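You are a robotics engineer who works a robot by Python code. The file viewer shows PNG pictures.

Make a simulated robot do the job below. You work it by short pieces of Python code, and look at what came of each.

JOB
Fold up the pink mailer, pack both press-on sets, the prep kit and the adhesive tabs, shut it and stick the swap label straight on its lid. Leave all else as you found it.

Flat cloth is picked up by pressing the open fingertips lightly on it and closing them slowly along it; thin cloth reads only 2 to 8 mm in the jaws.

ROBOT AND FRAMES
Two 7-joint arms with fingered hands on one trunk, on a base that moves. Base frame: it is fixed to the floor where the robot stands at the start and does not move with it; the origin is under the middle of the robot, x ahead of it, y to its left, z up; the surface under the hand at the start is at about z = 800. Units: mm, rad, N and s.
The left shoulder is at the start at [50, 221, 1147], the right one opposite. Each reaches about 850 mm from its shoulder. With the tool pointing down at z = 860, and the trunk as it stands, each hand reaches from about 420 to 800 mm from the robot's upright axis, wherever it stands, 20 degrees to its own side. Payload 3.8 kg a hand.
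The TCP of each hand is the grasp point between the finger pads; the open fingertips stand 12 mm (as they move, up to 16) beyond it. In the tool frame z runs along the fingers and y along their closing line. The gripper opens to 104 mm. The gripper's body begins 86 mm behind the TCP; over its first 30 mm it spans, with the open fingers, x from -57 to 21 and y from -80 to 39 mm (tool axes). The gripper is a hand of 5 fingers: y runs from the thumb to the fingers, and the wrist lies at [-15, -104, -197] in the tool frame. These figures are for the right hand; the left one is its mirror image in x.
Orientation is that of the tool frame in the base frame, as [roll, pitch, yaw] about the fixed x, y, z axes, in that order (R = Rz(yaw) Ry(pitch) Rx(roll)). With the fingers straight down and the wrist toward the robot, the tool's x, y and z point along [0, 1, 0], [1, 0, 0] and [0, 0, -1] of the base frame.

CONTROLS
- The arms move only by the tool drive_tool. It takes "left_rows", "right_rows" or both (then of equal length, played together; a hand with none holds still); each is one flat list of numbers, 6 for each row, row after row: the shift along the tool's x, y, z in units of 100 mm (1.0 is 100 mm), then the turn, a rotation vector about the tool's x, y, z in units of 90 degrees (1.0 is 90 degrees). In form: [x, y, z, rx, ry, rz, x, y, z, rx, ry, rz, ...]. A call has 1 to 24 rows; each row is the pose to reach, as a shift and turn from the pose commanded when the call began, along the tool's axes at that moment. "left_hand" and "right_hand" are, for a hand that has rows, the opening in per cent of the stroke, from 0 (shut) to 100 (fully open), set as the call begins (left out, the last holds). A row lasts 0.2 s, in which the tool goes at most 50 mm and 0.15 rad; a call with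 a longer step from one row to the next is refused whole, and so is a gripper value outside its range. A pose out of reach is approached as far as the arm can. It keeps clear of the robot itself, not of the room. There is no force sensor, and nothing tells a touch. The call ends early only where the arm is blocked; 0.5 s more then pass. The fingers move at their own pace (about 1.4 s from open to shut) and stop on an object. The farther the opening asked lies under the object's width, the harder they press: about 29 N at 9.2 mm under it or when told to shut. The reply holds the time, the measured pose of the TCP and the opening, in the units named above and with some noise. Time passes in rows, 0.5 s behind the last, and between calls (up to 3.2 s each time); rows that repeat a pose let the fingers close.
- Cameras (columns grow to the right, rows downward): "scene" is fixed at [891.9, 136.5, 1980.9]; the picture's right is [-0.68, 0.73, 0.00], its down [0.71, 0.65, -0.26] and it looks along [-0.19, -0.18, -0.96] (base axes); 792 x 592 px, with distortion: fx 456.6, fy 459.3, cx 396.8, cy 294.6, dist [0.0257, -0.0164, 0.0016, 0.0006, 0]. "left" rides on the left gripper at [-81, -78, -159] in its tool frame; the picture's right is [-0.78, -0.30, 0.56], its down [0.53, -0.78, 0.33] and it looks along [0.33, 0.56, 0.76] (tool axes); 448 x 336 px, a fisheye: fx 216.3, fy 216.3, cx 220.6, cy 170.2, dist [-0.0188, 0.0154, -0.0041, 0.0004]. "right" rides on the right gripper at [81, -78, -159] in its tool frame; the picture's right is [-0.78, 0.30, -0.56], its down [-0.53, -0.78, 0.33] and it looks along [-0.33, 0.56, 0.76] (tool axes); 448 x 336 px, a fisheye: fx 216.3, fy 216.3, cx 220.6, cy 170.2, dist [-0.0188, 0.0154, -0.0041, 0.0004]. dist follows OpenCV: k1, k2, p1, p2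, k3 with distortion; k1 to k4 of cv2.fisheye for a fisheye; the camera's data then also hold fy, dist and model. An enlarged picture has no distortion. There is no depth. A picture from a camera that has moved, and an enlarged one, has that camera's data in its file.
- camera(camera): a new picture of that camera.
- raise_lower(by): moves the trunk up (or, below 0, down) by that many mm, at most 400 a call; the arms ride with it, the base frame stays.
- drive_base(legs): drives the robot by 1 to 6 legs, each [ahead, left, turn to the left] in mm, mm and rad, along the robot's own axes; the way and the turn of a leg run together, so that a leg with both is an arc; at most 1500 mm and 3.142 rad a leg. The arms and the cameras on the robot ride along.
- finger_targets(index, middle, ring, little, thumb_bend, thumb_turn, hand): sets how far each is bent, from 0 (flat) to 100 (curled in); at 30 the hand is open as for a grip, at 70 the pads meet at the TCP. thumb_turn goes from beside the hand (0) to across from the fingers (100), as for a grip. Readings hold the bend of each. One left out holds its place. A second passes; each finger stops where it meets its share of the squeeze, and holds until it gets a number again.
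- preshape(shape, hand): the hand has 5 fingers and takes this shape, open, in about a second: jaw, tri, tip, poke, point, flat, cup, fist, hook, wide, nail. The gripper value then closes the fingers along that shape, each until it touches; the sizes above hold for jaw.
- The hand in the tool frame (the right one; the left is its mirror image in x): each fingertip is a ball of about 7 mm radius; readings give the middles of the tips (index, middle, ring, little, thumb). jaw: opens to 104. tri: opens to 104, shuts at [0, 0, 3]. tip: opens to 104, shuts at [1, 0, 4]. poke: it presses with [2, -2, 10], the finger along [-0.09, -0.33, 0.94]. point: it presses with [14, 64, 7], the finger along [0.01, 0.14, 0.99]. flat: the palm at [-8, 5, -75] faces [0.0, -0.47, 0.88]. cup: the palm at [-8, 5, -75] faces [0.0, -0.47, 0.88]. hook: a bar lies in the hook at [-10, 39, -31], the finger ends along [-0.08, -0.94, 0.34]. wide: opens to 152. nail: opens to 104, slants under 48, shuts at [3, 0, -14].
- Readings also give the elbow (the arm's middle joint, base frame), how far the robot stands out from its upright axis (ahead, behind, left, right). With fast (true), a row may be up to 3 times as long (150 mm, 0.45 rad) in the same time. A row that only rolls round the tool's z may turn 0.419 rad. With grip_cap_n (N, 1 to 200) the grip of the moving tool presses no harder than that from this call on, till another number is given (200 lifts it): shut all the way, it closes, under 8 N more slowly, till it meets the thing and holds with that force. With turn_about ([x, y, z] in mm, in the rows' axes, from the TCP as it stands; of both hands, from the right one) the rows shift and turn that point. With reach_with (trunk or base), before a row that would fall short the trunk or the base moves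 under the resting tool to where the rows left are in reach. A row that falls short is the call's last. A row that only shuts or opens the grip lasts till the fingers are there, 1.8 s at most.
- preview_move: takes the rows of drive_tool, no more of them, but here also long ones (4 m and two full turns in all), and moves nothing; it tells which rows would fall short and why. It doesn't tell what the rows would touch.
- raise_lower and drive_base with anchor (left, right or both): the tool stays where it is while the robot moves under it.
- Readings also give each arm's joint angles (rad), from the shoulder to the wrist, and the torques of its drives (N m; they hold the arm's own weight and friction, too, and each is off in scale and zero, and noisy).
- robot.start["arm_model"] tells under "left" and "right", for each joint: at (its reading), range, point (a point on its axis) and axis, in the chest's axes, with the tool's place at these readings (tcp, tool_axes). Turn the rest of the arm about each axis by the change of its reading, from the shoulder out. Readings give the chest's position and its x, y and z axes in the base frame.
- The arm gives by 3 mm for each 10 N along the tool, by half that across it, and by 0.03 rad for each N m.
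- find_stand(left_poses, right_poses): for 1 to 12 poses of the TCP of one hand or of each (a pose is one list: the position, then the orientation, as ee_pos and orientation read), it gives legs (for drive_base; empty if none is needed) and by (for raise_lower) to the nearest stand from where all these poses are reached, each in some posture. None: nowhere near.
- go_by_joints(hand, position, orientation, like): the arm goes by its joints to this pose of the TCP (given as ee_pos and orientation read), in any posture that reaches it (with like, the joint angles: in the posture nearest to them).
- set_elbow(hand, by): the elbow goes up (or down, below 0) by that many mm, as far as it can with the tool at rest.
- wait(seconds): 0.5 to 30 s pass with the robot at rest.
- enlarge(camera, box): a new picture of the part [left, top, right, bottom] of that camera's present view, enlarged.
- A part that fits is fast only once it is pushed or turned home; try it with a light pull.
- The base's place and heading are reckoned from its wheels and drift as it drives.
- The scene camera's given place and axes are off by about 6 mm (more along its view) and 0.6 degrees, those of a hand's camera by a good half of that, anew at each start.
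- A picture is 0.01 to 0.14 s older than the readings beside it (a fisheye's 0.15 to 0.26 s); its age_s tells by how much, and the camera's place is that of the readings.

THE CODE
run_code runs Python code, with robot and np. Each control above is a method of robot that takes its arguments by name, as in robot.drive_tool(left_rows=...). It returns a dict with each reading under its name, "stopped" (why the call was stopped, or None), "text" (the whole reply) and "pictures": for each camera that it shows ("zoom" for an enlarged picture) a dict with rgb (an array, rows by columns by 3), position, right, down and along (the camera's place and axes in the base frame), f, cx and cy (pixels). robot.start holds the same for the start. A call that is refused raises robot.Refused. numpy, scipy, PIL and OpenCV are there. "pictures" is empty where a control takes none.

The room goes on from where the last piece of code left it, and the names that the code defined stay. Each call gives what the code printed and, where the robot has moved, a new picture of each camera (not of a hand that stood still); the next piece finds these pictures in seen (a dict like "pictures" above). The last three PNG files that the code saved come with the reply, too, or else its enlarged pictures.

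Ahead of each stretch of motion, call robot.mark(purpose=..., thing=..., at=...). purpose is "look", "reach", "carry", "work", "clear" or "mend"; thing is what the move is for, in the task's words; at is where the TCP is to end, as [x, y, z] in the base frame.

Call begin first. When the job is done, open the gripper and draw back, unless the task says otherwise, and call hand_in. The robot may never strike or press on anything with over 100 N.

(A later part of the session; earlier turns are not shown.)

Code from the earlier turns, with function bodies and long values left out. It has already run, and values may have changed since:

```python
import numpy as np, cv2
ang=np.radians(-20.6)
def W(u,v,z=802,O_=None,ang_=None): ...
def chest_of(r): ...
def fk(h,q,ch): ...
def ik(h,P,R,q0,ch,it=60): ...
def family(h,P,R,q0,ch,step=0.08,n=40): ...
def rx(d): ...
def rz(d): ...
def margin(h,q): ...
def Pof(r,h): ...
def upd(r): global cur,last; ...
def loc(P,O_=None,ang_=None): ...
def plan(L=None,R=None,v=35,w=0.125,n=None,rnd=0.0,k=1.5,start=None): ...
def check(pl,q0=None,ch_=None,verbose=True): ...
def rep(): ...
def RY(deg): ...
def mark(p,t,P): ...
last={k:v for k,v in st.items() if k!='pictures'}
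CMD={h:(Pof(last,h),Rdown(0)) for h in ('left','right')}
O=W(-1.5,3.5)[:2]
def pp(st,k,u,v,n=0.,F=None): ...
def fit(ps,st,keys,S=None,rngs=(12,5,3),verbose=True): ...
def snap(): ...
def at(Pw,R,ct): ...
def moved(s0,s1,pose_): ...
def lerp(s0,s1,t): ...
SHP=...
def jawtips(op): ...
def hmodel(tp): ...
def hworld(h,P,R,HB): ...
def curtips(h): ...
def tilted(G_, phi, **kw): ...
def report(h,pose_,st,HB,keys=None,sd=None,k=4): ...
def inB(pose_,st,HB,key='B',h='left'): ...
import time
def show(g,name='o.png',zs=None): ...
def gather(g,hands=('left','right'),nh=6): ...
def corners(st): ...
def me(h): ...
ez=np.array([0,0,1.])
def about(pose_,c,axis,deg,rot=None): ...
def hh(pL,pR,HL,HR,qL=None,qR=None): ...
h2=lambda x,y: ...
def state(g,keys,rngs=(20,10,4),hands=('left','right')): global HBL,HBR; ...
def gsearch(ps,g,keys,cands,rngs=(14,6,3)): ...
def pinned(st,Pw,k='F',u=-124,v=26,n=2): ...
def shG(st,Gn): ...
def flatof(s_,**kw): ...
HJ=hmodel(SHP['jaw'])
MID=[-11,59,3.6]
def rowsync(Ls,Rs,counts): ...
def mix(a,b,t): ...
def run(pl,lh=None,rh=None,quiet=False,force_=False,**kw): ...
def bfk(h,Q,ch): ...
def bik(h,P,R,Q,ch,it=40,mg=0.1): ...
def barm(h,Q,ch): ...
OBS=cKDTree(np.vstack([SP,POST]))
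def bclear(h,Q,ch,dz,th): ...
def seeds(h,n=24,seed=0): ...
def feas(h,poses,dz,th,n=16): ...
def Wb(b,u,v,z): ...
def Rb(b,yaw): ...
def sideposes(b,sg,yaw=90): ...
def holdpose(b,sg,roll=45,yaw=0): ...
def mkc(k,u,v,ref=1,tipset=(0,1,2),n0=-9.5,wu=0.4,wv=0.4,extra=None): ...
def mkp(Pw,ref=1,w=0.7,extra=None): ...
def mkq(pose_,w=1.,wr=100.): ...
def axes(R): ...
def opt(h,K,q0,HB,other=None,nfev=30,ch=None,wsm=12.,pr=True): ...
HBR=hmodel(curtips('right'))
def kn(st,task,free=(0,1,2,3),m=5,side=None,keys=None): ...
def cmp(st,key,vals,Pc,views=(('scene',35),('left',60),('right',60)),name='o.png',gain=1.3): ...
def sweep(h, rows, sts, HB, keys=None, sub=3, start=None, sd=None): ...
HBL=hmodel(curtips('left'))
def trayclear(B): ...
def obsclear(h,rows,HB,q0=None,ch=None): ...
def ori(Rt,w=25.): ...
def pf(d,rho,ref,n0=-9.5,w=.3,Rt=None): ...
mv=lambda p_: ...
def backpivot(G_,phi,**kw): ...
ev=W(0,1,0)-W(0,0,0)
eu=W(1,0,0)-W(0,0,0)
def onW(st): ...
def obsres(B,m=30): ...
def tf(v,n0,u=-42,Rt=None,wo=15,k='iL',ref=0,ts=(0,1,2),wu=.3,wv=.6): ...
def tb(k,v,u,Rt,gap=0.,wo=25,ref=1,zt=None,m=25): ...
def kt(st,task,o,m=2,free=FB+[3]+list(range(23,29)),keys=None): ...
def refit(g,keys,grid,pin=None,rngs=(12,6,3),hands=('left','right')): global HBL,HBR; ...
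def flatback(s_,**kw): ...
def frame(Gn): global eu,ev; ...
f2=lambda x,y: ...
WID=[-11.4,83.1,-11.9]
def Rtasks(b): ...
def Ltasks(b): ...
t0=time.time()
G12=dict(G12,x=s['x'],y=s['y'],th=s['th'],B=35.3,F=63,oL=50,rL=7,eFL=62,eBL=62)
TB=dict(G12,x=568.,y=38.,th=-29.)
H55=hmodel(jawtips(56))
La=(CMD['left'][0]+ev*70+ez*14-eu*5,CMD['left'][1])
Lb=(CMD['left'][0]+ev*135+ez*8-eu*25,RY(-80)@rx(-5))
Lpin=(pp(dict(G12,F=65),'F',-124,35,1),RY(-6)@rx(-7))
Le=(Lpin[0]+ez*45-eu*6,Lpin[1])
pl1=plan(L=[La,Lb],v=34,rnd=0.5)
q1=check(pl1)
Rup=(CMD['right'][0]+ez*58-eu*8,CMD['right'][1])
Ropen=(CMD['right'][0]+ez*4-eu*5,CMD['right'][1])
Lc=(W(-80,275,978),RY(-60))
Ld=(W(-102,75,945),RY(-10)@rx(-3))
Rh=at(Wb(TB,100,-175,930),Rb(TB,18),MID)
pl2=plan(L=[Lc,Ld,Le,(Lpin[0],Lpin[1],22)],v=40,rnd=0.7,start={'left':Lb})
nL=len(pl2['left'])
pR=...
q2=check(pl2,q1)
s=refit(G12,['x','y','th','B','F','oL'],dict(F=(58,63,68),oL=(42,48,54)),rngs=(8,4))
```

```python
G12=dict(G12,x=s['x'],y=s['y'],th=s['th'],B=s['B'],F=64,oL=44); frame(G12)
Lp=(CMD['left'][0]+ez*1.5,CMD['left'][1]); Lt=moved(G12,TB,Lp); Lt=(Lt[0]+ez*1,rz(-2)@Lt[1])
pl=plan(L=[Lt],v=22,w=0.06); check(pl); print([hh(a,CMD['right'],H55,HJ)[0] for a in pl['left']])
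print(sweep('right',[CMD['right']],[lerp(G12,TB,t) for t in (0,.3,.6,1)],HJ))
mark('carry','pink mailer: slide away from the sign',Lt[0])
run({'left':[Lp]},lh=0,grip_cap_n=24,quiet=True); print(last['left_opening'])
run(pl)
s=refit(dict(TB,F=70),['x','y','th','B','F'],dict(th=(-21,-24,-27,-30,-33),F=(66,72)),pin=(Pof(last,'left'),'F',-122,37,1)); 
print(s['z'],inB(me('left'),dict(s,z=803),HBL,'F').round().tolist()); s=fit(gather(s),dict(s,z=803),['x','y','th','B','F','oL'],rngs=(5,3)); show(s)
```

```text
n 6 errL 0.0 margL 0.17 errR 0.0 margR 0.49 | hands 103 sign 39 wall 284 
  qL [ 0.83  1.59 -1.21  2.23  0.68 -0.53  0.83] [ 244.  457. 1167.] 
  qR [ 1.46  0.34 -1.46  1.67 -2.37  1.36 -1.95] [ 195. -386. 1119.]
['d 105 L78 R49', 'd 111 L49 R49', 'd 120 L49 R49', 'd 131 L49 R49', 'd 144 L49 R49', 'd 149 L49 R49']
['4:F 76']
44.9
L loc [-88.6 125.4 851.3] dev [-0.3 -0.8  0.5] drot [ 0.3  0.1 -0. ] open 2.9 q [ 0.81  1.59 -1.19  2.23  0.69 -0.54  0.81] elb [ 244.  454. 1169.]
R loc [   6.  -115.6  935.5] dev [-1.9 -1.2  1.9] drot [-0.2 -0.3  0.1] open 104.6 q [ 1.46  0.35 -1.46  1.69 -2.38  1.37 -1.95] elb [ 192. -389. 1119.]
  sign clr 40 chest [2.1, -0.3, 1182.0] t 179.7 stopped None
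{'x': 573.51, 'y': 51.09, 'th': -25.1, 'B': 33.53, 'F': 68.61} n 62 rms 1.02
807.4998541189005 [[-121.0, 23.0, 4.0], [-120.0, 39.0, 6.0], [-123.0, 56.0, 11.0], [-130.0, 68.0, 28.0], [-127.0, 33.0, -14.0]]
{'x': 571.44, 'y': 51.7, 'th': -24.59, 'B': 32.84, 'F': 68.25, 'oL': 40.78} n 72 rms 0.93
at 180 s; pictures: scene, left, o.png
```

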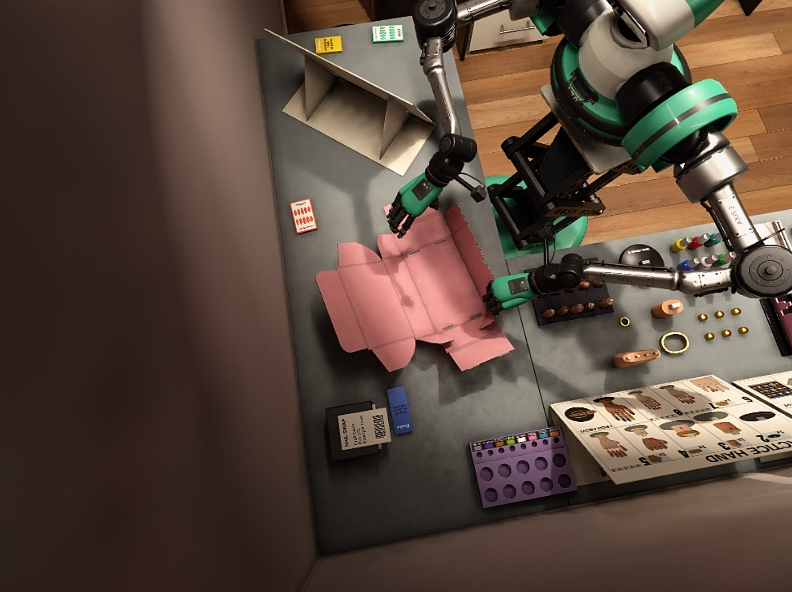

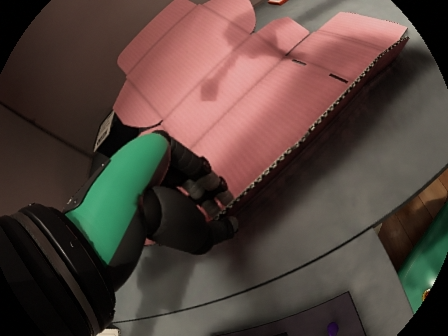

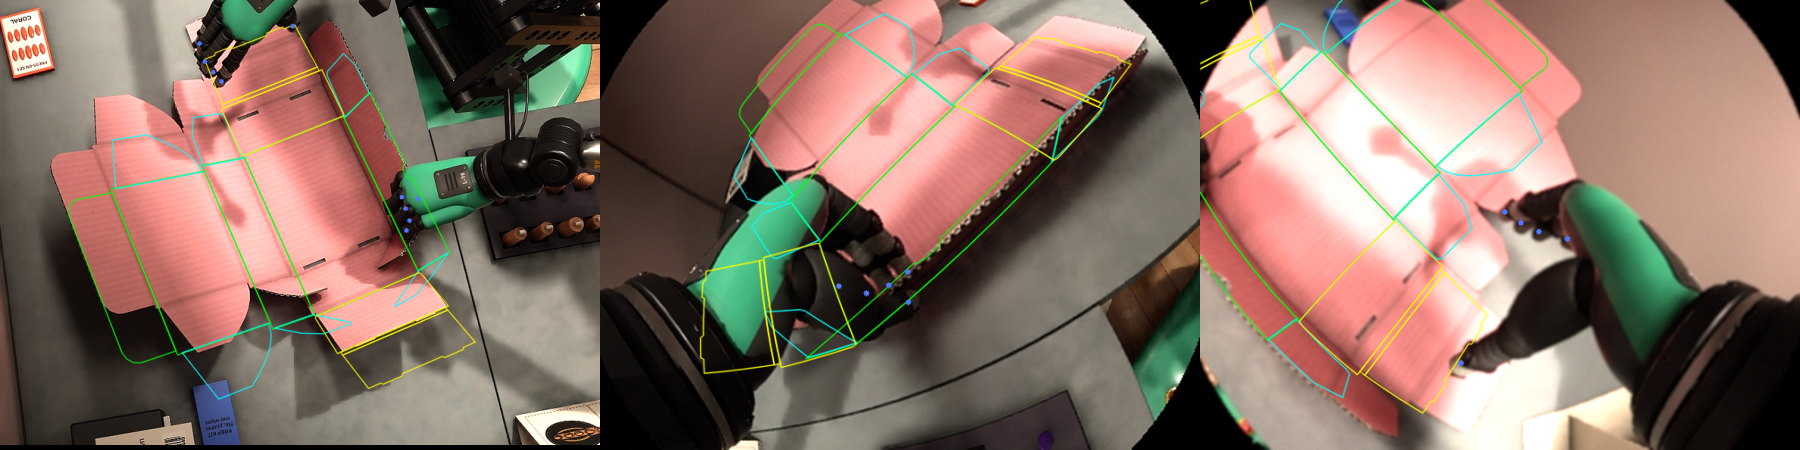

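```python
def grip(h,val,cap=None):
    kw={} if cap is None else {'grip_cap_n':cap}
    r=upd(robot.drive_tool(**{h+'_rows':[0.]*6,h+'_hand':float(val)},**kw)); print(h,'opening',r[h+'_opening'],r['stopped']); return r
ps=gather(TB); cands=[]
for th in (-21,-24,-27,-30):
    for v_ in (70,78,86,94):
        g2=dict(TB,th=th,F=70,oL=44); g2.update(pinned(g2,Pof(last,'left'),'F',-123,v_,1)); g2['z']=803; cands.append(g2)
s=gsearch(ps,TB,['x','y','th','B','F','oL'],cands,(12,6,3))
print(inB(me('left'),s,HBL,'F').round().tolist(),corners(s)); show(s)
```

```text
{'x': 553.59, 'y': -3.29, 'th': -24.96, 'B': 35.43, 'F': 62.46, 'oL': 37.22} n 254 rms 1.00
[[-122.0, 81.0, 5.0], [-121.0, 97.0, 6.0], [-124.0, 114.0, 12.0], [-128.0, 126.0, 29.0], [-131.0, 91.0, -12.0]] {('iL', -69): [-254.0, 61.0, 902.0], ('iL', 69): [-283.0, 196.0, 902.0], ('iR', -69): [238.0, 165.0, 803.0], ('iR', 69): [209.0, 300.0, 803.0], ('base', -74.5, 118): [-140.0, 80.0, 803.0], ('base', -74.5, -118): [90.0, 129.0, 803.0]}
at 180 s; pictures: o.png
```

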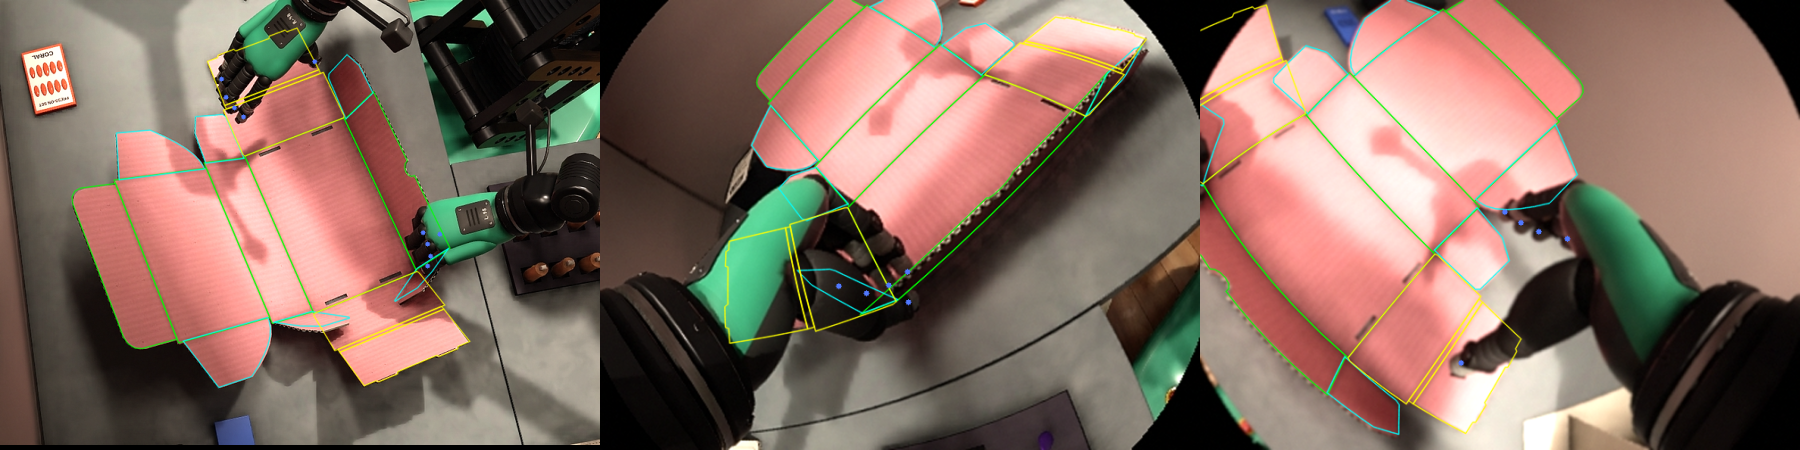

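```python
G13=dict(G12,x=s['x'],y=s['y'],th=s['th'],F=63); frame(G13)
Lp=(pp(dict(G13,F=65),'F',-124,28,1),RY(-5)@rx(-7))
mark('mend','pink mailer: re-grip the front wall',Lp[0])
grip('left',30)
pl=plan(L=[Lp],v=24); check(pl); run(pl,quiet=True)
grip('left',0,24)
Lt=moved(G13,TB,Lp); Lt=(Lt[0],rz(-1)@Lt[1]); pl=plan(L=[Lt],v=18,w=0.06); check(pl)
mark('carry','pink mailer: slide away from the sign',Lt[0]); run(pl)
ps=gather(TB); cands=[]
for th in (-21,-24,-27,-30,-33):
    for F_ in (64,70):
        g2=dict(TB,th=th,F=F_,oL=42); g2.update(pinned(g2,Pof(last,'left'),'F',-123,28,1)); g2['z']=803; cands.append(g2)
s=gsearch(ps,TB,['x','y','th','B','F','oL'],cands,(12,6,3)); HBL=hmodel(curtips('left'))
print(inB(me('left'),s,HBL,'F').round().tolist(),corners(s)); show(s)
```

```text
left opening 32.0 None
n 5 errL 0.0 margL 0.19 errR 0.0 margR 0.49 | hands 111 sign 39 wall 284 
  qL [ 0.81  1.4  -1.2   2.33  0.41 -0.86  1.15] [ 273.  436. 1127.] 
  qR [ 1.46  0.34 -1.46  1.67 -2.37  1.36 -1.95] [ 195. -386. 1119.]
left opening 0.4 None
n 5 errL 0.0 margL 0.19 errR 0.0 margR 0.49 | hands 113 sign 39 wall 284 
  qL [ 0.79  1.56 -1.19  2.26  0.57 -0.6   0.95] [ 249.  454. 1161.] 
  qR [ 1.46  0.34 -1.46  1.67 -2.37  1.36 -1.95] [ 195. -386. 1119.]
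L loc [-95.7  78.6 848.1] dev [ 1.   0.4 -0.2] drot [ 0.2 -0.3 -0.1] open 0.1 q [ 0.78  1.56 -1.18  2.26  0.57 -0.6   0.95] elb [ 248.  454. 1162.]
R loc [  21.2 -143.   935.6] dev [-1.9 -1.3  2. ] drot [-0.2 -0.3  0.2] open 104.6 q [ 1.46  0.35 -1.46  1.69 -2.38  1.37 -1.95] elb [ 194. -390. 1120.]
  sign clr 40 chest [2.0, -0.2, 1182.0] t 185.4 stopped None
{'x': 562.91, 'y': 36.95, 'th': -29.32, 'B': 36.14, 'F': 71.09, 'oL': 31.18} n 276 rms 1.22
[[-118.0, 24.0, 5.0], [-119.0, 40.0, 4.0], [-121.0, 59.0, 4.0], [-132.0, 74.0, 10.0], [-122.0, 31.0, -7.0]] {('iL', -69): [-310.0, 60.0, 889.0], ('iL', 69): [-328.0, 197.0, 889.0], ('iR', -69): [199.0, 128.0, 803.0], ('iR', 69): [180.0, 264.0, 803.0], ('base', -74.5, 118): [-185.0, 71.0, 803.0], ('base', -74.5, -118): [49.0, 102.0, 803.0]}
at 185 s; pictures: scene, left, o.png
```

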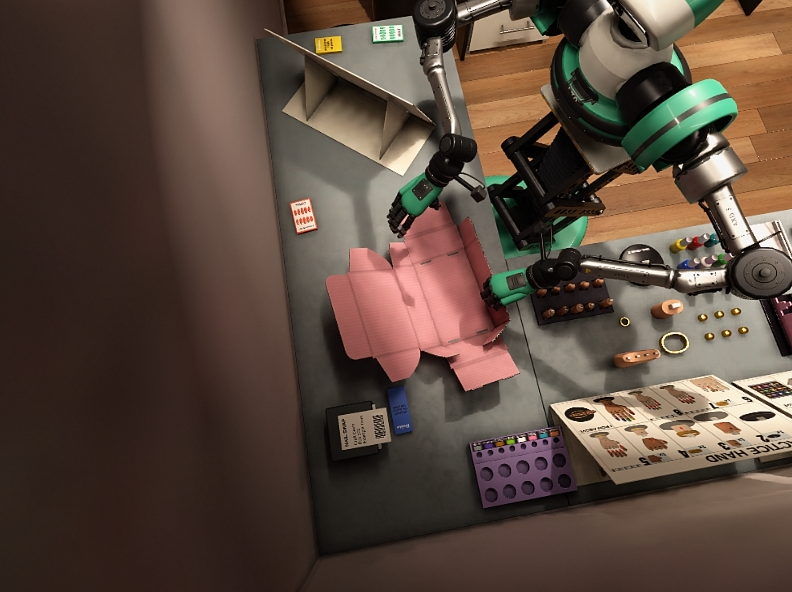

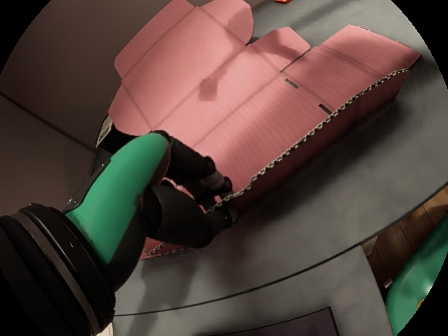

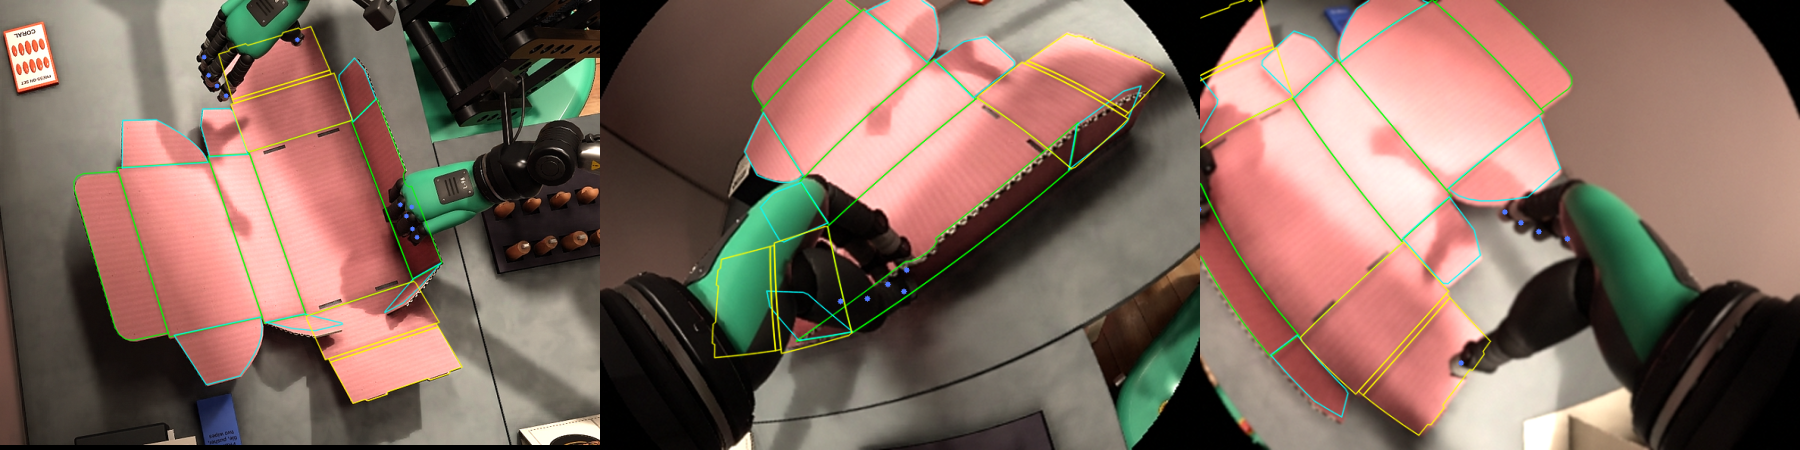

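```python
G14=dict(TB,x=s['x'],y=s['y'],th=s['th'],B=36,F=71,oL=31,rL=6,eFL=58,eBL=57,eBR=0,eFR=-3); frame(G14)
IR=[6,58.3,3.4]; THB=[0,-59,1.8]
pts=[((150,-184,862),22,12),((139,-172,826),22,14),((112,-167,845),22,14),((84,-163,860),24,12),((68,-148,866),28,8),((66,-112,866),30,5),((68,-90,866),30,3)]
sts=[dict(B=36),dict(B=36),dict(B=45,eBR=15),dict(B=52,eBR=35),dict(B=54,eBR=55),dict(B=50,eBR=95),dict(B=46,eBR=120)]
RE=[at(W(*p_),RY(y_)@rx(x_),IR) for p_,y_,x_ in pts]
for p_,st in zip(RE,sts):
    st=dict(G14,**st); print(loc(p_[0]).round(),report('right',p_,st,HJ,k=3),inB(p_,st,HJ,'eBR','right')[:3].round().tolist())
pl=plan(R=RE,v=24,rnd=0.3); qq=check(pl); print(obsclear('right',pl['right'],HJ)); print(sweep('right',pl['right'][:8],G14,HJ))
print([hh(CMD['left'],b,HBL,HJ)[0].split()[1] for b in pl['right']])
```

```text
[ 100. -211.  877.] ['9:dR 20', '10:dR 21', '15:dR 21'] [[170.0, -184.0, 3.0], [176.0, -200.0, -1.0], [183.0, -215.0, -2.0]]
[  90. -198.  843.] ['10:eBR 6', '9:eBR 6', '0:eBR 11'] [[140.0, -172.0, -19.0], [146.0, -188.0, -24.0], [153.0, -203.0, -25.0]]
[  63. -193.  862.] ['10:eBR -5', '9:eBR -1', '0:eBR 1'] [[131.0, -166.0, -10.0], [135.0, -180.0, -19.0], [143.0, -194.0, -26.0]]
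[  35. -191.  875.] ['10:eBR -9', '0:eBR -4', '9:eBR 0'] [[125.0, -170.0, -5.0], [130.0, -179.0, -19.0], [137.0, -189.0, -31.0]]
[  20. -180.  877.] ['10:eBR -8', '0:eBR -6', '9:eBR -2'] [[122.0, -169.0, -3.0], [126.0, -171.0, -19.0], [134.0, -176.0, -34.0]]
[  19. -146.  874.] ['9:eBR -9', '10:eBR -9', '0:eBR -8'] [[117.0, -162.0, -1.0], [123.0, -154.0, -15.0], [131.0, -148.0, -29.0]]
[  21. -124.  872.] ['0:eBR -6', '10:eBR -4', '9:eBR -0'] [[115.0, -169.0, -3.0], [121.0, -156.0, -12.0], [130.0, -146.0, -22.0]]
n 13 errL 0.0 margL 0.26 errR 0.0 margR 0.50 | hands 79 sign -13 wall 221 
  qL [ 0.78  1.56 -1.18  2.26  0.57 -0.6   0.95] [ 249.  454. 1161.] 
  qR [ 1.38  0.19 -1.53  1.51 -2.36  1.2  -2.11] [ 211. -346. 1094.]
sign/poster -16 tray 232 zmin 822
['1:dR 71', '1:dR 53', '0:dR 35', '10:dR 24', '0:eBR 17', '10:eBR 6', '0:eBR -8', '1:eBR -3']
['146', '161', '179', '192', '186', '168', '163', '160', '139', '114', '98', '86', '82']
at 185 s; pictures: none, as the robot has not moved
```

```python
def elbowq(h,by,pose_=None,q0=None):
    ch=chest_of(last); q0=np.array(last[h+'_joint angles'] if q0 is None else q0); pose_=pose_ or CMD[h]
    Fm=family(h,*pose_,q0,ch,step=0.05,n=40); z0=fk(h,q0,ch)[2][3][2]; zs=np.array([fk(h,q,ch)[2][3][2] for q in Fm])-z0
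    i0=int(np.argmin([np.linalg.norm(q-q0) for q in Fm])); j=int(np.argmin(abs(zs-by)+0.3*abs(np.arange(len(Fm))-i0))); return Fm[j],zs[j]
def trace(h,rows,HB,q0=None,every=1):
    ch=chest_of(last); q=np.array(last[h+'_joint angles'] if q0 is None else q0); o=[]
    for P,R in rows:
        q,e=ik(h,P,R,q,ch); B,rr,pt=barm(h,q[None],ch); H=hworld(h,P,R,HB); A=np.vstack([np.c_[B[0],rr],H]); d=OBS.query(A[:,:3])[0]-A[:,3]
        o.append('%.0f(%d)%s'%(d.min(),d.argmin(),'' if e*300<1.5 else ' ERR%.0f'%(e*300))+('' if margin(h,q)>0.08 else ' m%.2f'%margin(h,q)))
    print(o[::every],q.round(2),pt[0,3].round()); return q
for by in (0,40,80,120):
    q0,dz_=elbowq('right',by); print(by,round(dz_),q0.round(2)); trace('right',pl['right'],HJ,q0)
```

```text
0 -1 [ 1.46  0.34 -1.46  1.67 -2.37  1.36 -1.95]
['35(11)', '24(11)', '12(11)', '-0(11)', '-12(11)', '-16(11)', '-9(11)', '1(11)', '13(11)', '22(11)', '22(9)', '19(9)', '19(9)'] [ 1.38  0.19 -1.53  1.51 -2.36  1.2  -2.11] [ 211. -346. 1094.]
40 40 [ 1.62  0.34 -1.64  1.67 -2.25  1.26 -1.86]
['51(11)', '40(11)', '28(11)', '16(11)', '3(11)', '-8(11)', '0(11)', '11(11)', '22(11)', '29(11)', '30(9)', '25(9)', '25(9)'] [ 1.53  0.19 -1.69  1.51 -2.25  1.11 -2.01] [ 220. -348. 1130.]
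80 80 [ 1.78  0.32 -1.81  1.67 -2.14  1.15 -1.77]
['71(12)', '57(12)', '44(12)', '33(12)', '21(11)', '9(11)', '17(11)', '28(11)', '39(11)', '45(11)', '46(9)', '42(9)', '42(9)'] [ 1.67  0.16 -1.86  1.51 -2.14  1.   -1.93] [ 227. -343. 1167.]
120 121 [ 1.94  0.27 -1.99  1.67 -2.04  1.03 -1.69]
['88(12)', '74(12)', '60(12)', '47(12)', '38(11)', '26(11)', '35(11)', '48(11)', '56(12)', '64(12)', '68(11)', '66(9)', '66(9)'] [ 1.81  0.11 -2.02  1.51 -2.03  0.89 -1.85] [ 231. -329. 1204.]
at 185 s; pictures: none, as the robot has not moved
```

```python
pts=[((146,-180,866),2,10),((138,-172,827),0,12),((112,-168,845),0,12),((84,-165,860),4,10),((68,-150,866),10,6),((66,-114,866),15,4),((68,-92,866),18,2)]
RE=[at(W(*p_),RY(y_)@rx(x_),IR) for p_,y_,x_ in pts]
for p_,st in zip(RE,sts):
    st=dict(G14,**st); print(loc(p_[0]).round(),report('right',p_,st,HJ,k=3),inB(p_,st,HJ,'eBR','right')[:3].round().tolist())
plE=plan(R=RE,v=24,rnd=0.3); print(sweep('right',plE['right'][:7],G14,HJ))
for by in (60,100,130):
    q0,dz_=elbowq('right',by); qe=trace('right',plE['right'],HJ,q0)
# thumb on the front ear
G15=dict(G14,B=47,eBR=56)
tp=[((-40,-176,905),14,6),((-118,-172,902),14,3),((-116,-163,853),14,0),((-78,-163,855),16,0),((-54,-142,860),20,0),((-50,-112,860),22,0),((-58,-88,858),22,0)]
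stF=[dict(),dict(),dict(),dict(eFR=22),dict(eFR=60),dict(eFR=100),dict(eFR=130)]
RF=[at(W(*p_),RY(y_)@rx(x_),THB) for p_,y_,x_ in tp]
for p_,st in zip(RF,stF):
    st=dict(G15,**st); print(loc(p_[0]).round(),report('right',p_,st,HJ,k=3),inB(p_,st,HJ,'eFR','right')[4].round().tolist(),hh(CMD['left'],p_,HBL,HJ)[0])
plF=plan(R=RF,v=26,rnd=0.3,start={'right':RE[-1]}); print(sweep('right',plF['right'][:11],G15,HJ,start=RE[-1])); trace('right',plF['right'],HJ,qe)
```

```text
[  89. -188.  879.] ['10:dR 21', '0:dR 23', '9:dR 23'] [[169.0, -180.0, 9.0], [170.0, -197.0, 8.0], [173.0, -214.0, 10.0]]
[  82. -178.  842.] ['10:eBR 5', '9:eBR 7', '0:eBR 9'] [[140.0, -172.0, -18.0], [140.0, -189.0, -19.0], [143.0, -206.0, -16.0]]
[  56. -174.  860.] ['10:eBR -5', '9:eBR -0', '0:eBR 2'] [[131.0, -167.0, -11.0], [131.0, -183.0, -16.0], [134.0, -200.0, -18.0]]
[  28. -175.  873.] ['10:eBR -8', '0:eBR -3', '9:eBR 0'] [[125.0, -172.0, -6.0], [126.0, -185.0, -17.0], [130.0, -199.0, -26.0]]
[  12. -166.  875.] ['10:eBR -9', '0:eBR -5', '9:eBR -2'] [[122.0, -170.0, -4.0], [124.0, -177.0, -20.0], [128.0, -186.0, -34.0]]
[  12. -135.  873.] ['9:eBR -7', '10:eBR -6', '0:eBR -6'] [[117.0, -162.0, -3.0], [120.0, -156.0, -19.0], [126.0, -154.0, -35.0]]
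[  15. -116.  871.] ['0:eBR -5', '10:eBR -2', '9:eBR 2'] [[115.0, -168.0, -4.0], [119.0, -157.0, -16.0], [126.0, -147.0, -29.0]]
['1:dR 70', '0:dR 49', '0:dR 29', '0:eBR 20', '0:eBR 6', '0:eBR -4', '0:eBR -6']
['61(11)', '48(11)', '36(9)', '21(9)', '9(9)', '12(9)', '21(9)', '32(9)', '38(9)', '39(9)', '40(9)', '41(9)'] [ 1.6   0.1  -1.79  1.49 -2.25  1.19 -1.71] [ 232. -326. 1149.]
['81(12)', '70(11)', '56(11)', '42(9)', '28(9)', '30(9)', '42(9)', '54(9)', '61(9)', '62(9)', '63(9)', '63(9)'] [ 1.74  0.06 -1.95  1.49 -2.13  1.08 -1.63] [ 237. -315. 1186.]
['93(12)', '83(12)', '71(11)', '57(9)', '43(9)', '45(9)', '58(9)', '71(9)', '79(9)', '80(9)', '81(9)', '82(9)'] [ 1.84  0.01 -2.05  1.49 -2.04  1.   -1.58] [ 239. -304. 1210.]
[  17. -162.  901.] ['1:eBR 2', '0:eBR 4', '16:eBR 12'] [-160.0, -172.0, 69.0] d 112 L49 R49
[ -61. -158.  901.] ['4:eFR 33', '34:eFR 40', '1:eBR 50'] [-182.0, -172.0, -6.0] d 49 L49 R49
[ -59. -149.  855.] ['34:eFR 2', '33:eFR 2', '4:eFR 11'] [-135.0, -164.0, -20.0] d 14 L49 R49
[ -21. -147.  857.] ['34:eFR -7', '2:eBR -6', '4:eFR -4'] [-125.0, -165.0, -5.0] d 43 L49 R49
[   1. -122.  862.] ['34:eFR -8', '4:eFR -5', '3:eBR -0'] [-122.0, -161.0, -4.0] d 54 L49 R49
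[  5. -90. 862.] ['34:eFR -7', '33:eFR -5', '4:eFR -5'] [-120.0, -157.0, -4.0] d 51 L49 R49
[ -3. -66. 860.] ['4:eFR -8', '34:eFR -6', '33:eFR -1'] [-121.0, -158.0, -1.0] d 30 L44 R49
['2:eBR 2', '2:eBR -7', '1:eBR -4', '1:eBR -0', '1:eBR 17', '4:eFR 29', '4:eFR 15', '34:eFR 0', '34:eFR -7', '2:eBR -6', '3:eBR -4']
['83(9)', '87(9)', '95(9)', '102(9)', '109(9)', '115(9)', '105(9)', '94(9)', '87(9)', '82(9)', '82(9)', '87(9)', '93(5)', '92(5)'] [ 1.8  -0.13 -2.06  1.37 -2.07  0.97 -1.58] [ 249. -263. 1198.]
at 185 s; pictures: none, as the robot has not moved
```

```python
mark('reach','pink mailer: back right ear',RE[1][0])
r=upd(robot.set_elbow(hand='right',by=115)); print(r['text'][:200]); rep()
Rout=[at(W(64,-135,876),RY(20)@rx(2),IR),at(W(48,-150,915),RY(24)@rx(2),IR)]
pl=plan(R=RE,v=24,rnd=0.3); pl['right']+=plan(R=Rout,v=28,rnd=0.4,start={'right':RE[-1]})['right']
Ldn=(CMD['left'][0]-ez*6,CMD['left'][1]); pl['left']=[mix(CMD['left'],Ldn,0.5)]+[Ldn]*(len(pl['right'])-1)
trace('right',pl['right'],HJ)
mark('work','pink mailer: fold back right ear',RE[-1][0]); run(pl)
s=refit(dict(G14,eBR=55),['x','y','th','B','F'],dict(B=(36,41,46,51,56),th=(-27,-29.3,-32)),rngs=(8,4))
cmp(s,'eBR',(40,50,60),pp(s,'eBR',110,-150),views=(('scene',40),('left',50),('right',70)))
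```

```text
clock: 186.7
left_ee_pos: [500.7, 109.0, 849.4]
left_orientation: [3.017, -0.005, 0.965]
left_opening: 0.1
left_shape: jaw
left_bend: [70.0, 71.0, 72.0, 71.0, 69.0, 100.0]
left_fingertips: [[-9.2, 6.7
L loc [-89.5  32.4 849.4] dev [1.2 1.5 1.1] drot [ 0.2 -0.3  0.3] open 0.1 q [ 0.79  1.57 -1.17  2.27  0.58 -0.61  0.95] elb [ 250.  457. 1161.]
R loc [  44.  -179.9  935.8] dev [-1.4 -0.8  2.2] drot [-0.2 -0.3  0.1] open 104.6 q [ 1.9   0.29 -1.93  1.69 -2.08  1.08 -1.71] elb [ 204. -378. 1226.]
  sign clr 87 chest [2.6, -1.1, 1179.2] t 186.7 stopped None
['83(12)', '72(11)', '59(11)', '44(9)', '30(9)', '33(9)', '45(9)', '57(9)', '64(9)', '65(9)', '66(9)', '67(9)', '66(9)', '67(9)', '77(11)', '89(12)', '92(12)'] [ 1.92  0.31 -1.96  1.82 -2.07  1.05 -1.69] [ 200. -381. 1230.]
L loc [-90.6  29.7 846.4] dev [ 0.2 -1.2  4.1] drot [-0.2 -0.  -0.2] open 0.8 q [ 0.78  1.55 -1.18  2.25  0.57 -0.59  0.95] elb [ 250.  453. 1156.]
R loc [  -2.7 -178.8  922.2] dev [-0.   0.4  1.8] drot [-0.1 -0.3 -0.3] open 104.6 q [ 1.9   0.31 -1.96  1.81 -2.09  1.06 -1.69] elb [ 201. -380. 1230.]
  sign clr 93 chest [0.3, -0.3, 1182.3] t 191.3 stopped None
{'x': 560.91, 'y': 42.32, 'th': -25.59, 'B': 34.2, 'F': 73.48} n 121 rms 1.57
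at 191 s; pictures: scene, right, o.png
```

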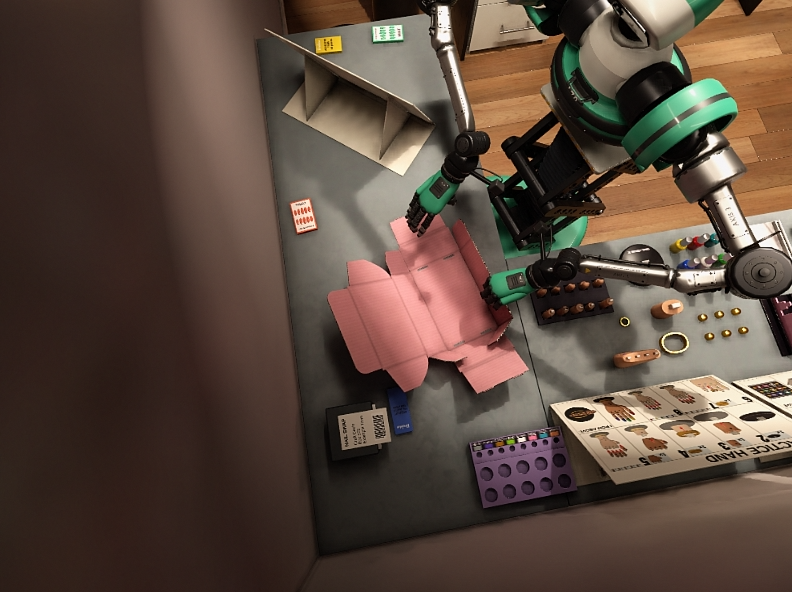

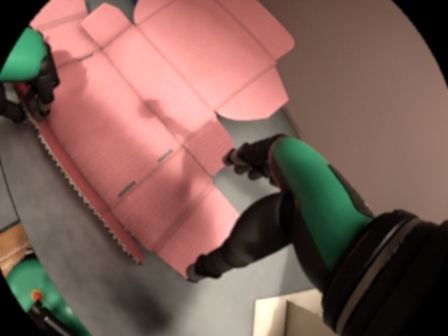

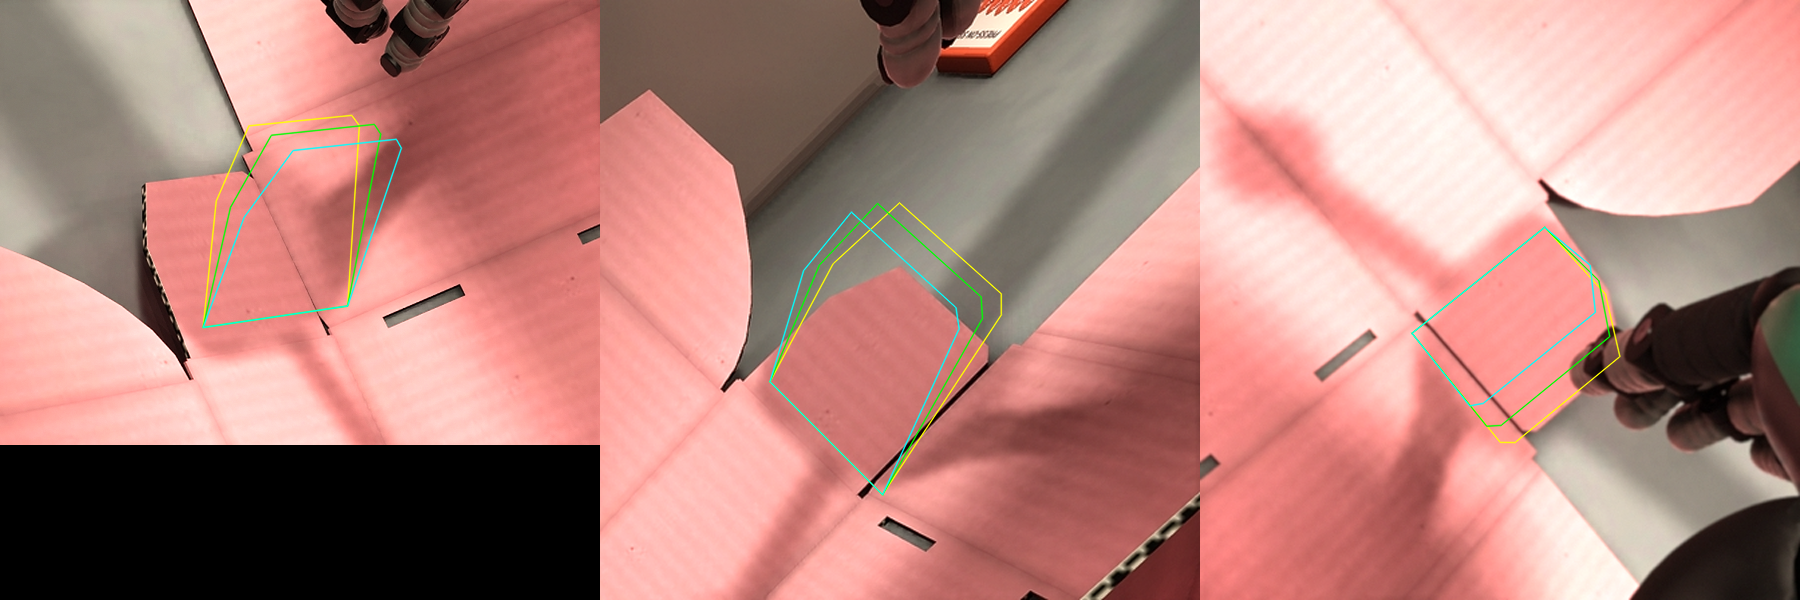

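```python
def refitP(g,keys,grid,h,pin,rngs=(12,6,3)):
    global HBL,HBR
    import itertools
    ps=gather(g); cands=[]
    for vals in itertools.product(*grid.values()):
        g2=dict(g,**dict(zip(grid,vals))); g2.update(pinned(g2,Pof(last,h),*pin)); 
        if 'z' not in keys: g2['z']=803
        cands.append(g2)
    HBL=hmodel(curtips('left')); HBR=hmodel(curtips('right'))
    return gsearch(ps,g,keys,cands,rngs)
s=refitP(dict(G14,eBR=15),['x','y','th','B','F','eBR','oL'],dict(th=(-18,-20,-22,-24,-26),B=(36,41,46)),'left',('F',-120,29,1))
print(inB(me('left'),s,HBL,'F').round().tolist(),corners(s)); show(s)
```

```text
{'x': 569.14, 'y': 44.28, 'th': -23.2, 'B': 37.39, 'F': 72.63, 'eBR': 2.9, 'oL': 32.48} n 339 rms 1.12
[[-116.0, 25.0, 3.0], [-117.0, 40.0, 4.0], [-119.0, 56.0, 4.0], [-129.0, 71.0, 12.0], [-120.0, 31.0, -9.0]] {('iL', -69): [-306.0, 37.0, 891.0], ('iL', 69): [-339.0, 171.0, 891.0], ('iR', -69): [191.0, 158.0, 803.0], ('iR', 69): [158.0, 292.0, 803.0], ('base', -74.5, 118): [-185.0, 61.0, 803.0], ('base', -74.5, -118): [44.0, 116.0, 803.0]}
at 191 s; pictures: o.png
```

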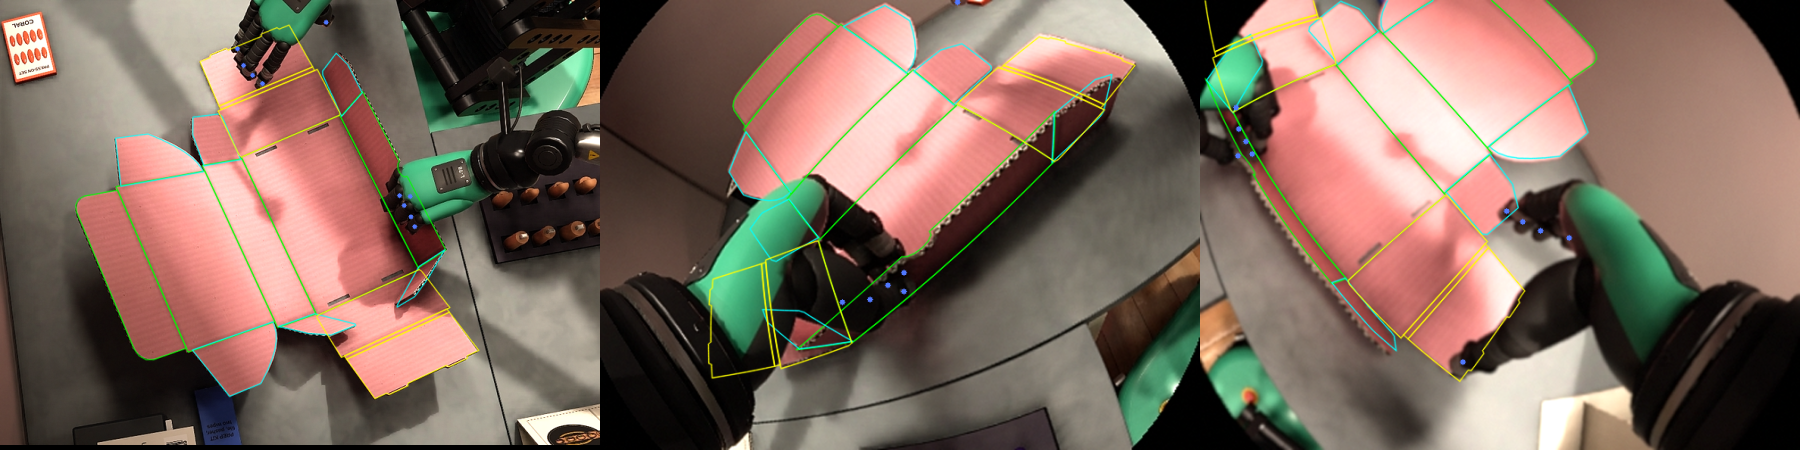

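```python
G15=dict(G14,x=s['x'],y=s['y'],th=s['th'],B=37.4,F=72.6,eBR=8); frame(G15)
Lu=(CMD['left'][0]+ez*6,CMD['left'][1]); Lr=(Lu[0],rz(-7)@Lu[1])
G16=dict(G15,th=-29.3); G16.update(pinned(G16,pp(G15,'F',-120,29,1),'F',-120,29,1)); G16['z']=803; frame(G16)
Ld=(Lr[0]-ez*9+eu*5,Lr[1])
Rs=at(W(-122,-172,900),RY(28)@rx(3),THB)
pl=plan(L=[(Lu[0],Lu[1],6),Lr,(Ld[0],Ld[1],6)],R=[Rs],v=26,w=0.05); pl['right']=plan(R=[Rs],v=26,n=len(pl['left']))['right']; check(pl); trace('right',pl['right'],HJ)
print([hh(a,b,HBL,HJ)[0].split()[1] for a,b in zip(pl['left'],pl['right'])])
mark('reach','pink mailer: front right ear',Rs[0]); run(pl)
s=refitP(G16,['x','y','th','B','F','eBR','oL'],dict(th=(-25,-27,-29,-31),F=(72,78)),'left',('F',-120,29,1))
print(loc(pp(s,'base',0,0)),inB(me('left'),s,HBL,'F').round().tolist()); show(s)
```

```text
n 7 errL 0.1 margL 0.26 errR 0.0 margR 0.59 | hands 59 sign 92 wall 329 
  qL [ 0.78  1.54 -1.18  2.18  0.73 -0.49  0.7 ] [ 251.  452. 1156.] 
  qR [ 1.86  0.19 -1.95  1.88 -2.14  1.1  -1.57] [ 218. -350. 1221.]
['94(12)', '98(12)', '100(11)', '100(9)', '99(9)', '98(9)', '98(9)'] [ 1.86  0.19 -1.95  1.88 -2.14  1.1  -1.57] [ 218. -350. 1221.]
['106', '93', '86', '80', '72', '64', '62']
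L loc [-84.7  30.2 845.3] dev [ 0.3 -0.7  6. ] drot [ 0.  -0.4  0.2] open 0.1 q [ 0.78  1.55 -1.16  2.2   0.74 -0.5   0.71] elb [ 250.  453. 1159.]
R loc [ -70.3 -144.2  898.9] dev [-0.4  0.1  0.2] drot [-0.5 -0.4 -0.1] open 104.6 q [ 1.86  0.18 -1.95  1.88 -2.15  1.11 -1.57] elb [ 217. -349. 1223.]
  sign clr 100 chest [-0.8, -0.4, 1182.5] t 193.2 stopped None
{'x': 570.3, 'y': 42.42, 'th': -25.56, 'B': 37.7, 'F': 73.91, 'eBR': 0.77, 'oL': 31.17} n 318 rms 0.86
[  4.51   8.37 803.  ] [[-115.0, 21.0, 3.0], [-116.0, 37.0, 5.0], [-117.0, 54.0, 5.0], [-127.0, 68.0, 16.0], [-118.0, 30.0, -9.0]]
at 193 s; pictures: scene, right, left, o.png
```

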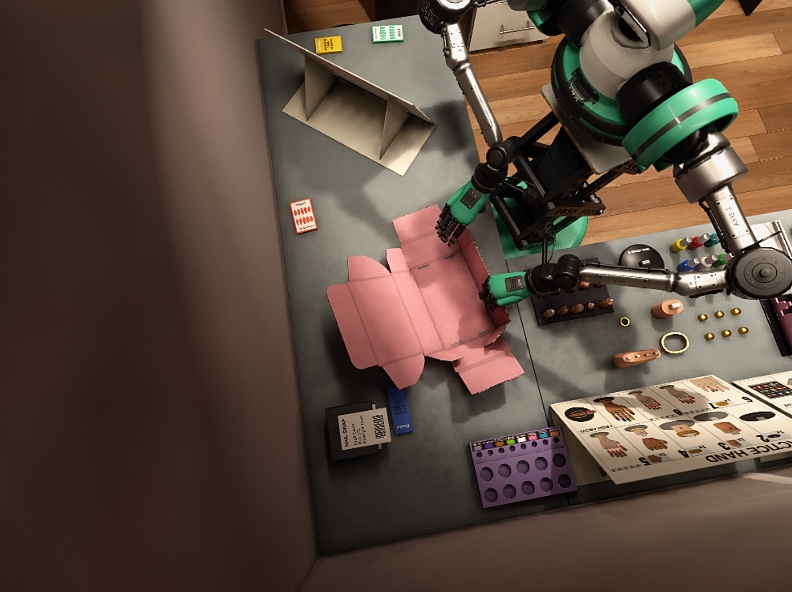

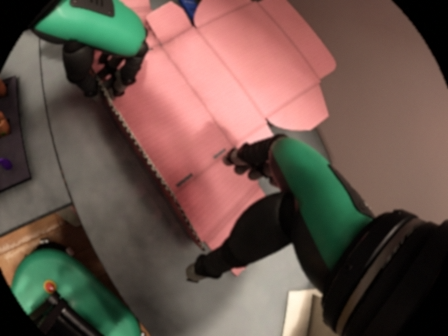

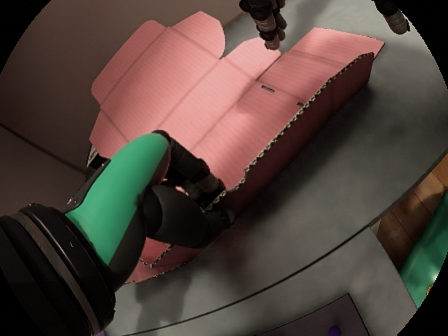

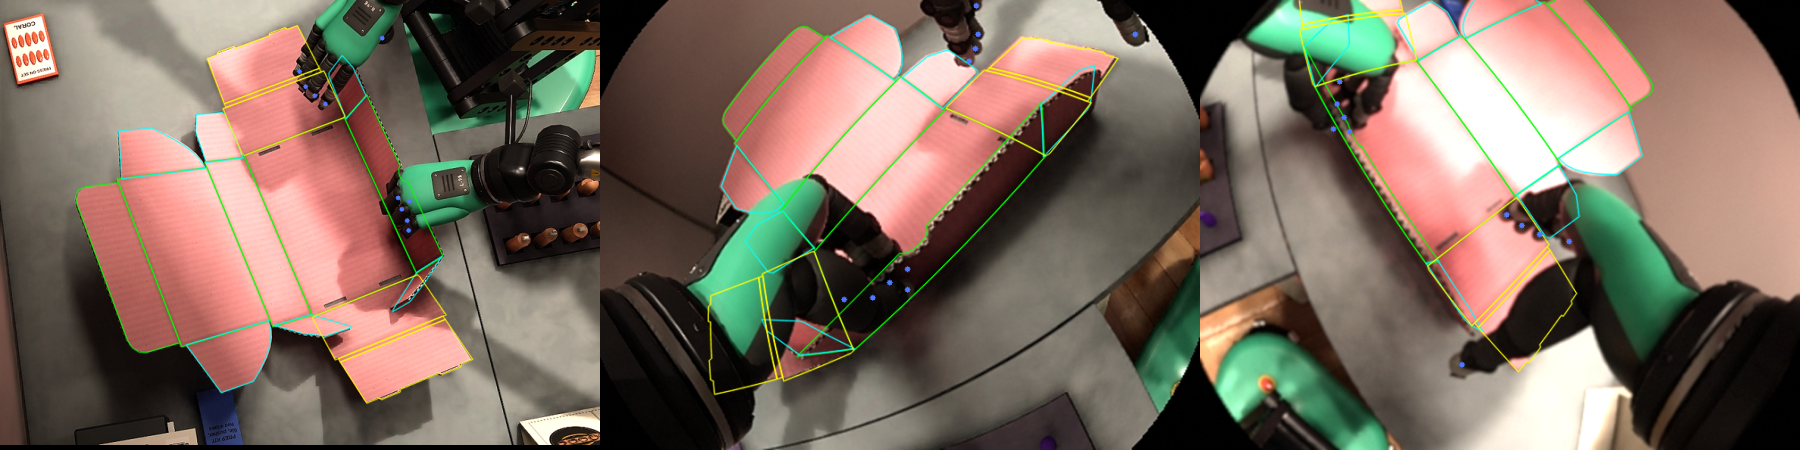

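```python
import inspect
snap(); rep(); show(s)
import dis
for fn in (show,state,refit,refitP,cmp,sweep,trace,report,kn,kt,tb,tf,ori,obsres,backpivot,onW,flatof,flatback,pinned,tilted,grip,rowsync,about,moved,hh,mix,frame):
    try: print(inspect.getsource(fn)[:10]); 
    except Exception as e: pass
print(ang,O)
```

```text
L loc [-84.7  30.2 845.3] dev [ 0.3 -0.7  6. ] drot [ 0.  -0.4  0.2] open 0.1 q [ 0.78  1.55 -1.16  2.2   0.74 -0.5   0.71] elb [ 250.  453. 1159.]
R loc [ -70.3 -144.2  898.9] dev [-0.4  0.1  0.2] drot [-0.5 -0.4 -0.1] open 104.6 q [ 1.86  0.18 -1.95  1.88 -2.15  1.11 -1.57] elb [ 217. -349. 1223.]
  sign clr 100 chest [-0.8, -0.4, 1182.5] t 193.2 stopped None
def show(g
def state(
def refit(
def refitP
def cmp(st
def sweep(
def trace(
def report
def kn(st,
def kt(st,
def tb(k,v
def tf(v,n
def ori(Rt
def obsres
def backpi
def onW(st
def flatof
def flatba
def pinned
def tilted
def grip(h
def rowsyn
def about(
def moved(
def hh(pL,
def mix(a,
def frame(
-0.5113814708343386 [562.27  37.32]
at 193 s; pictures: o.png
```

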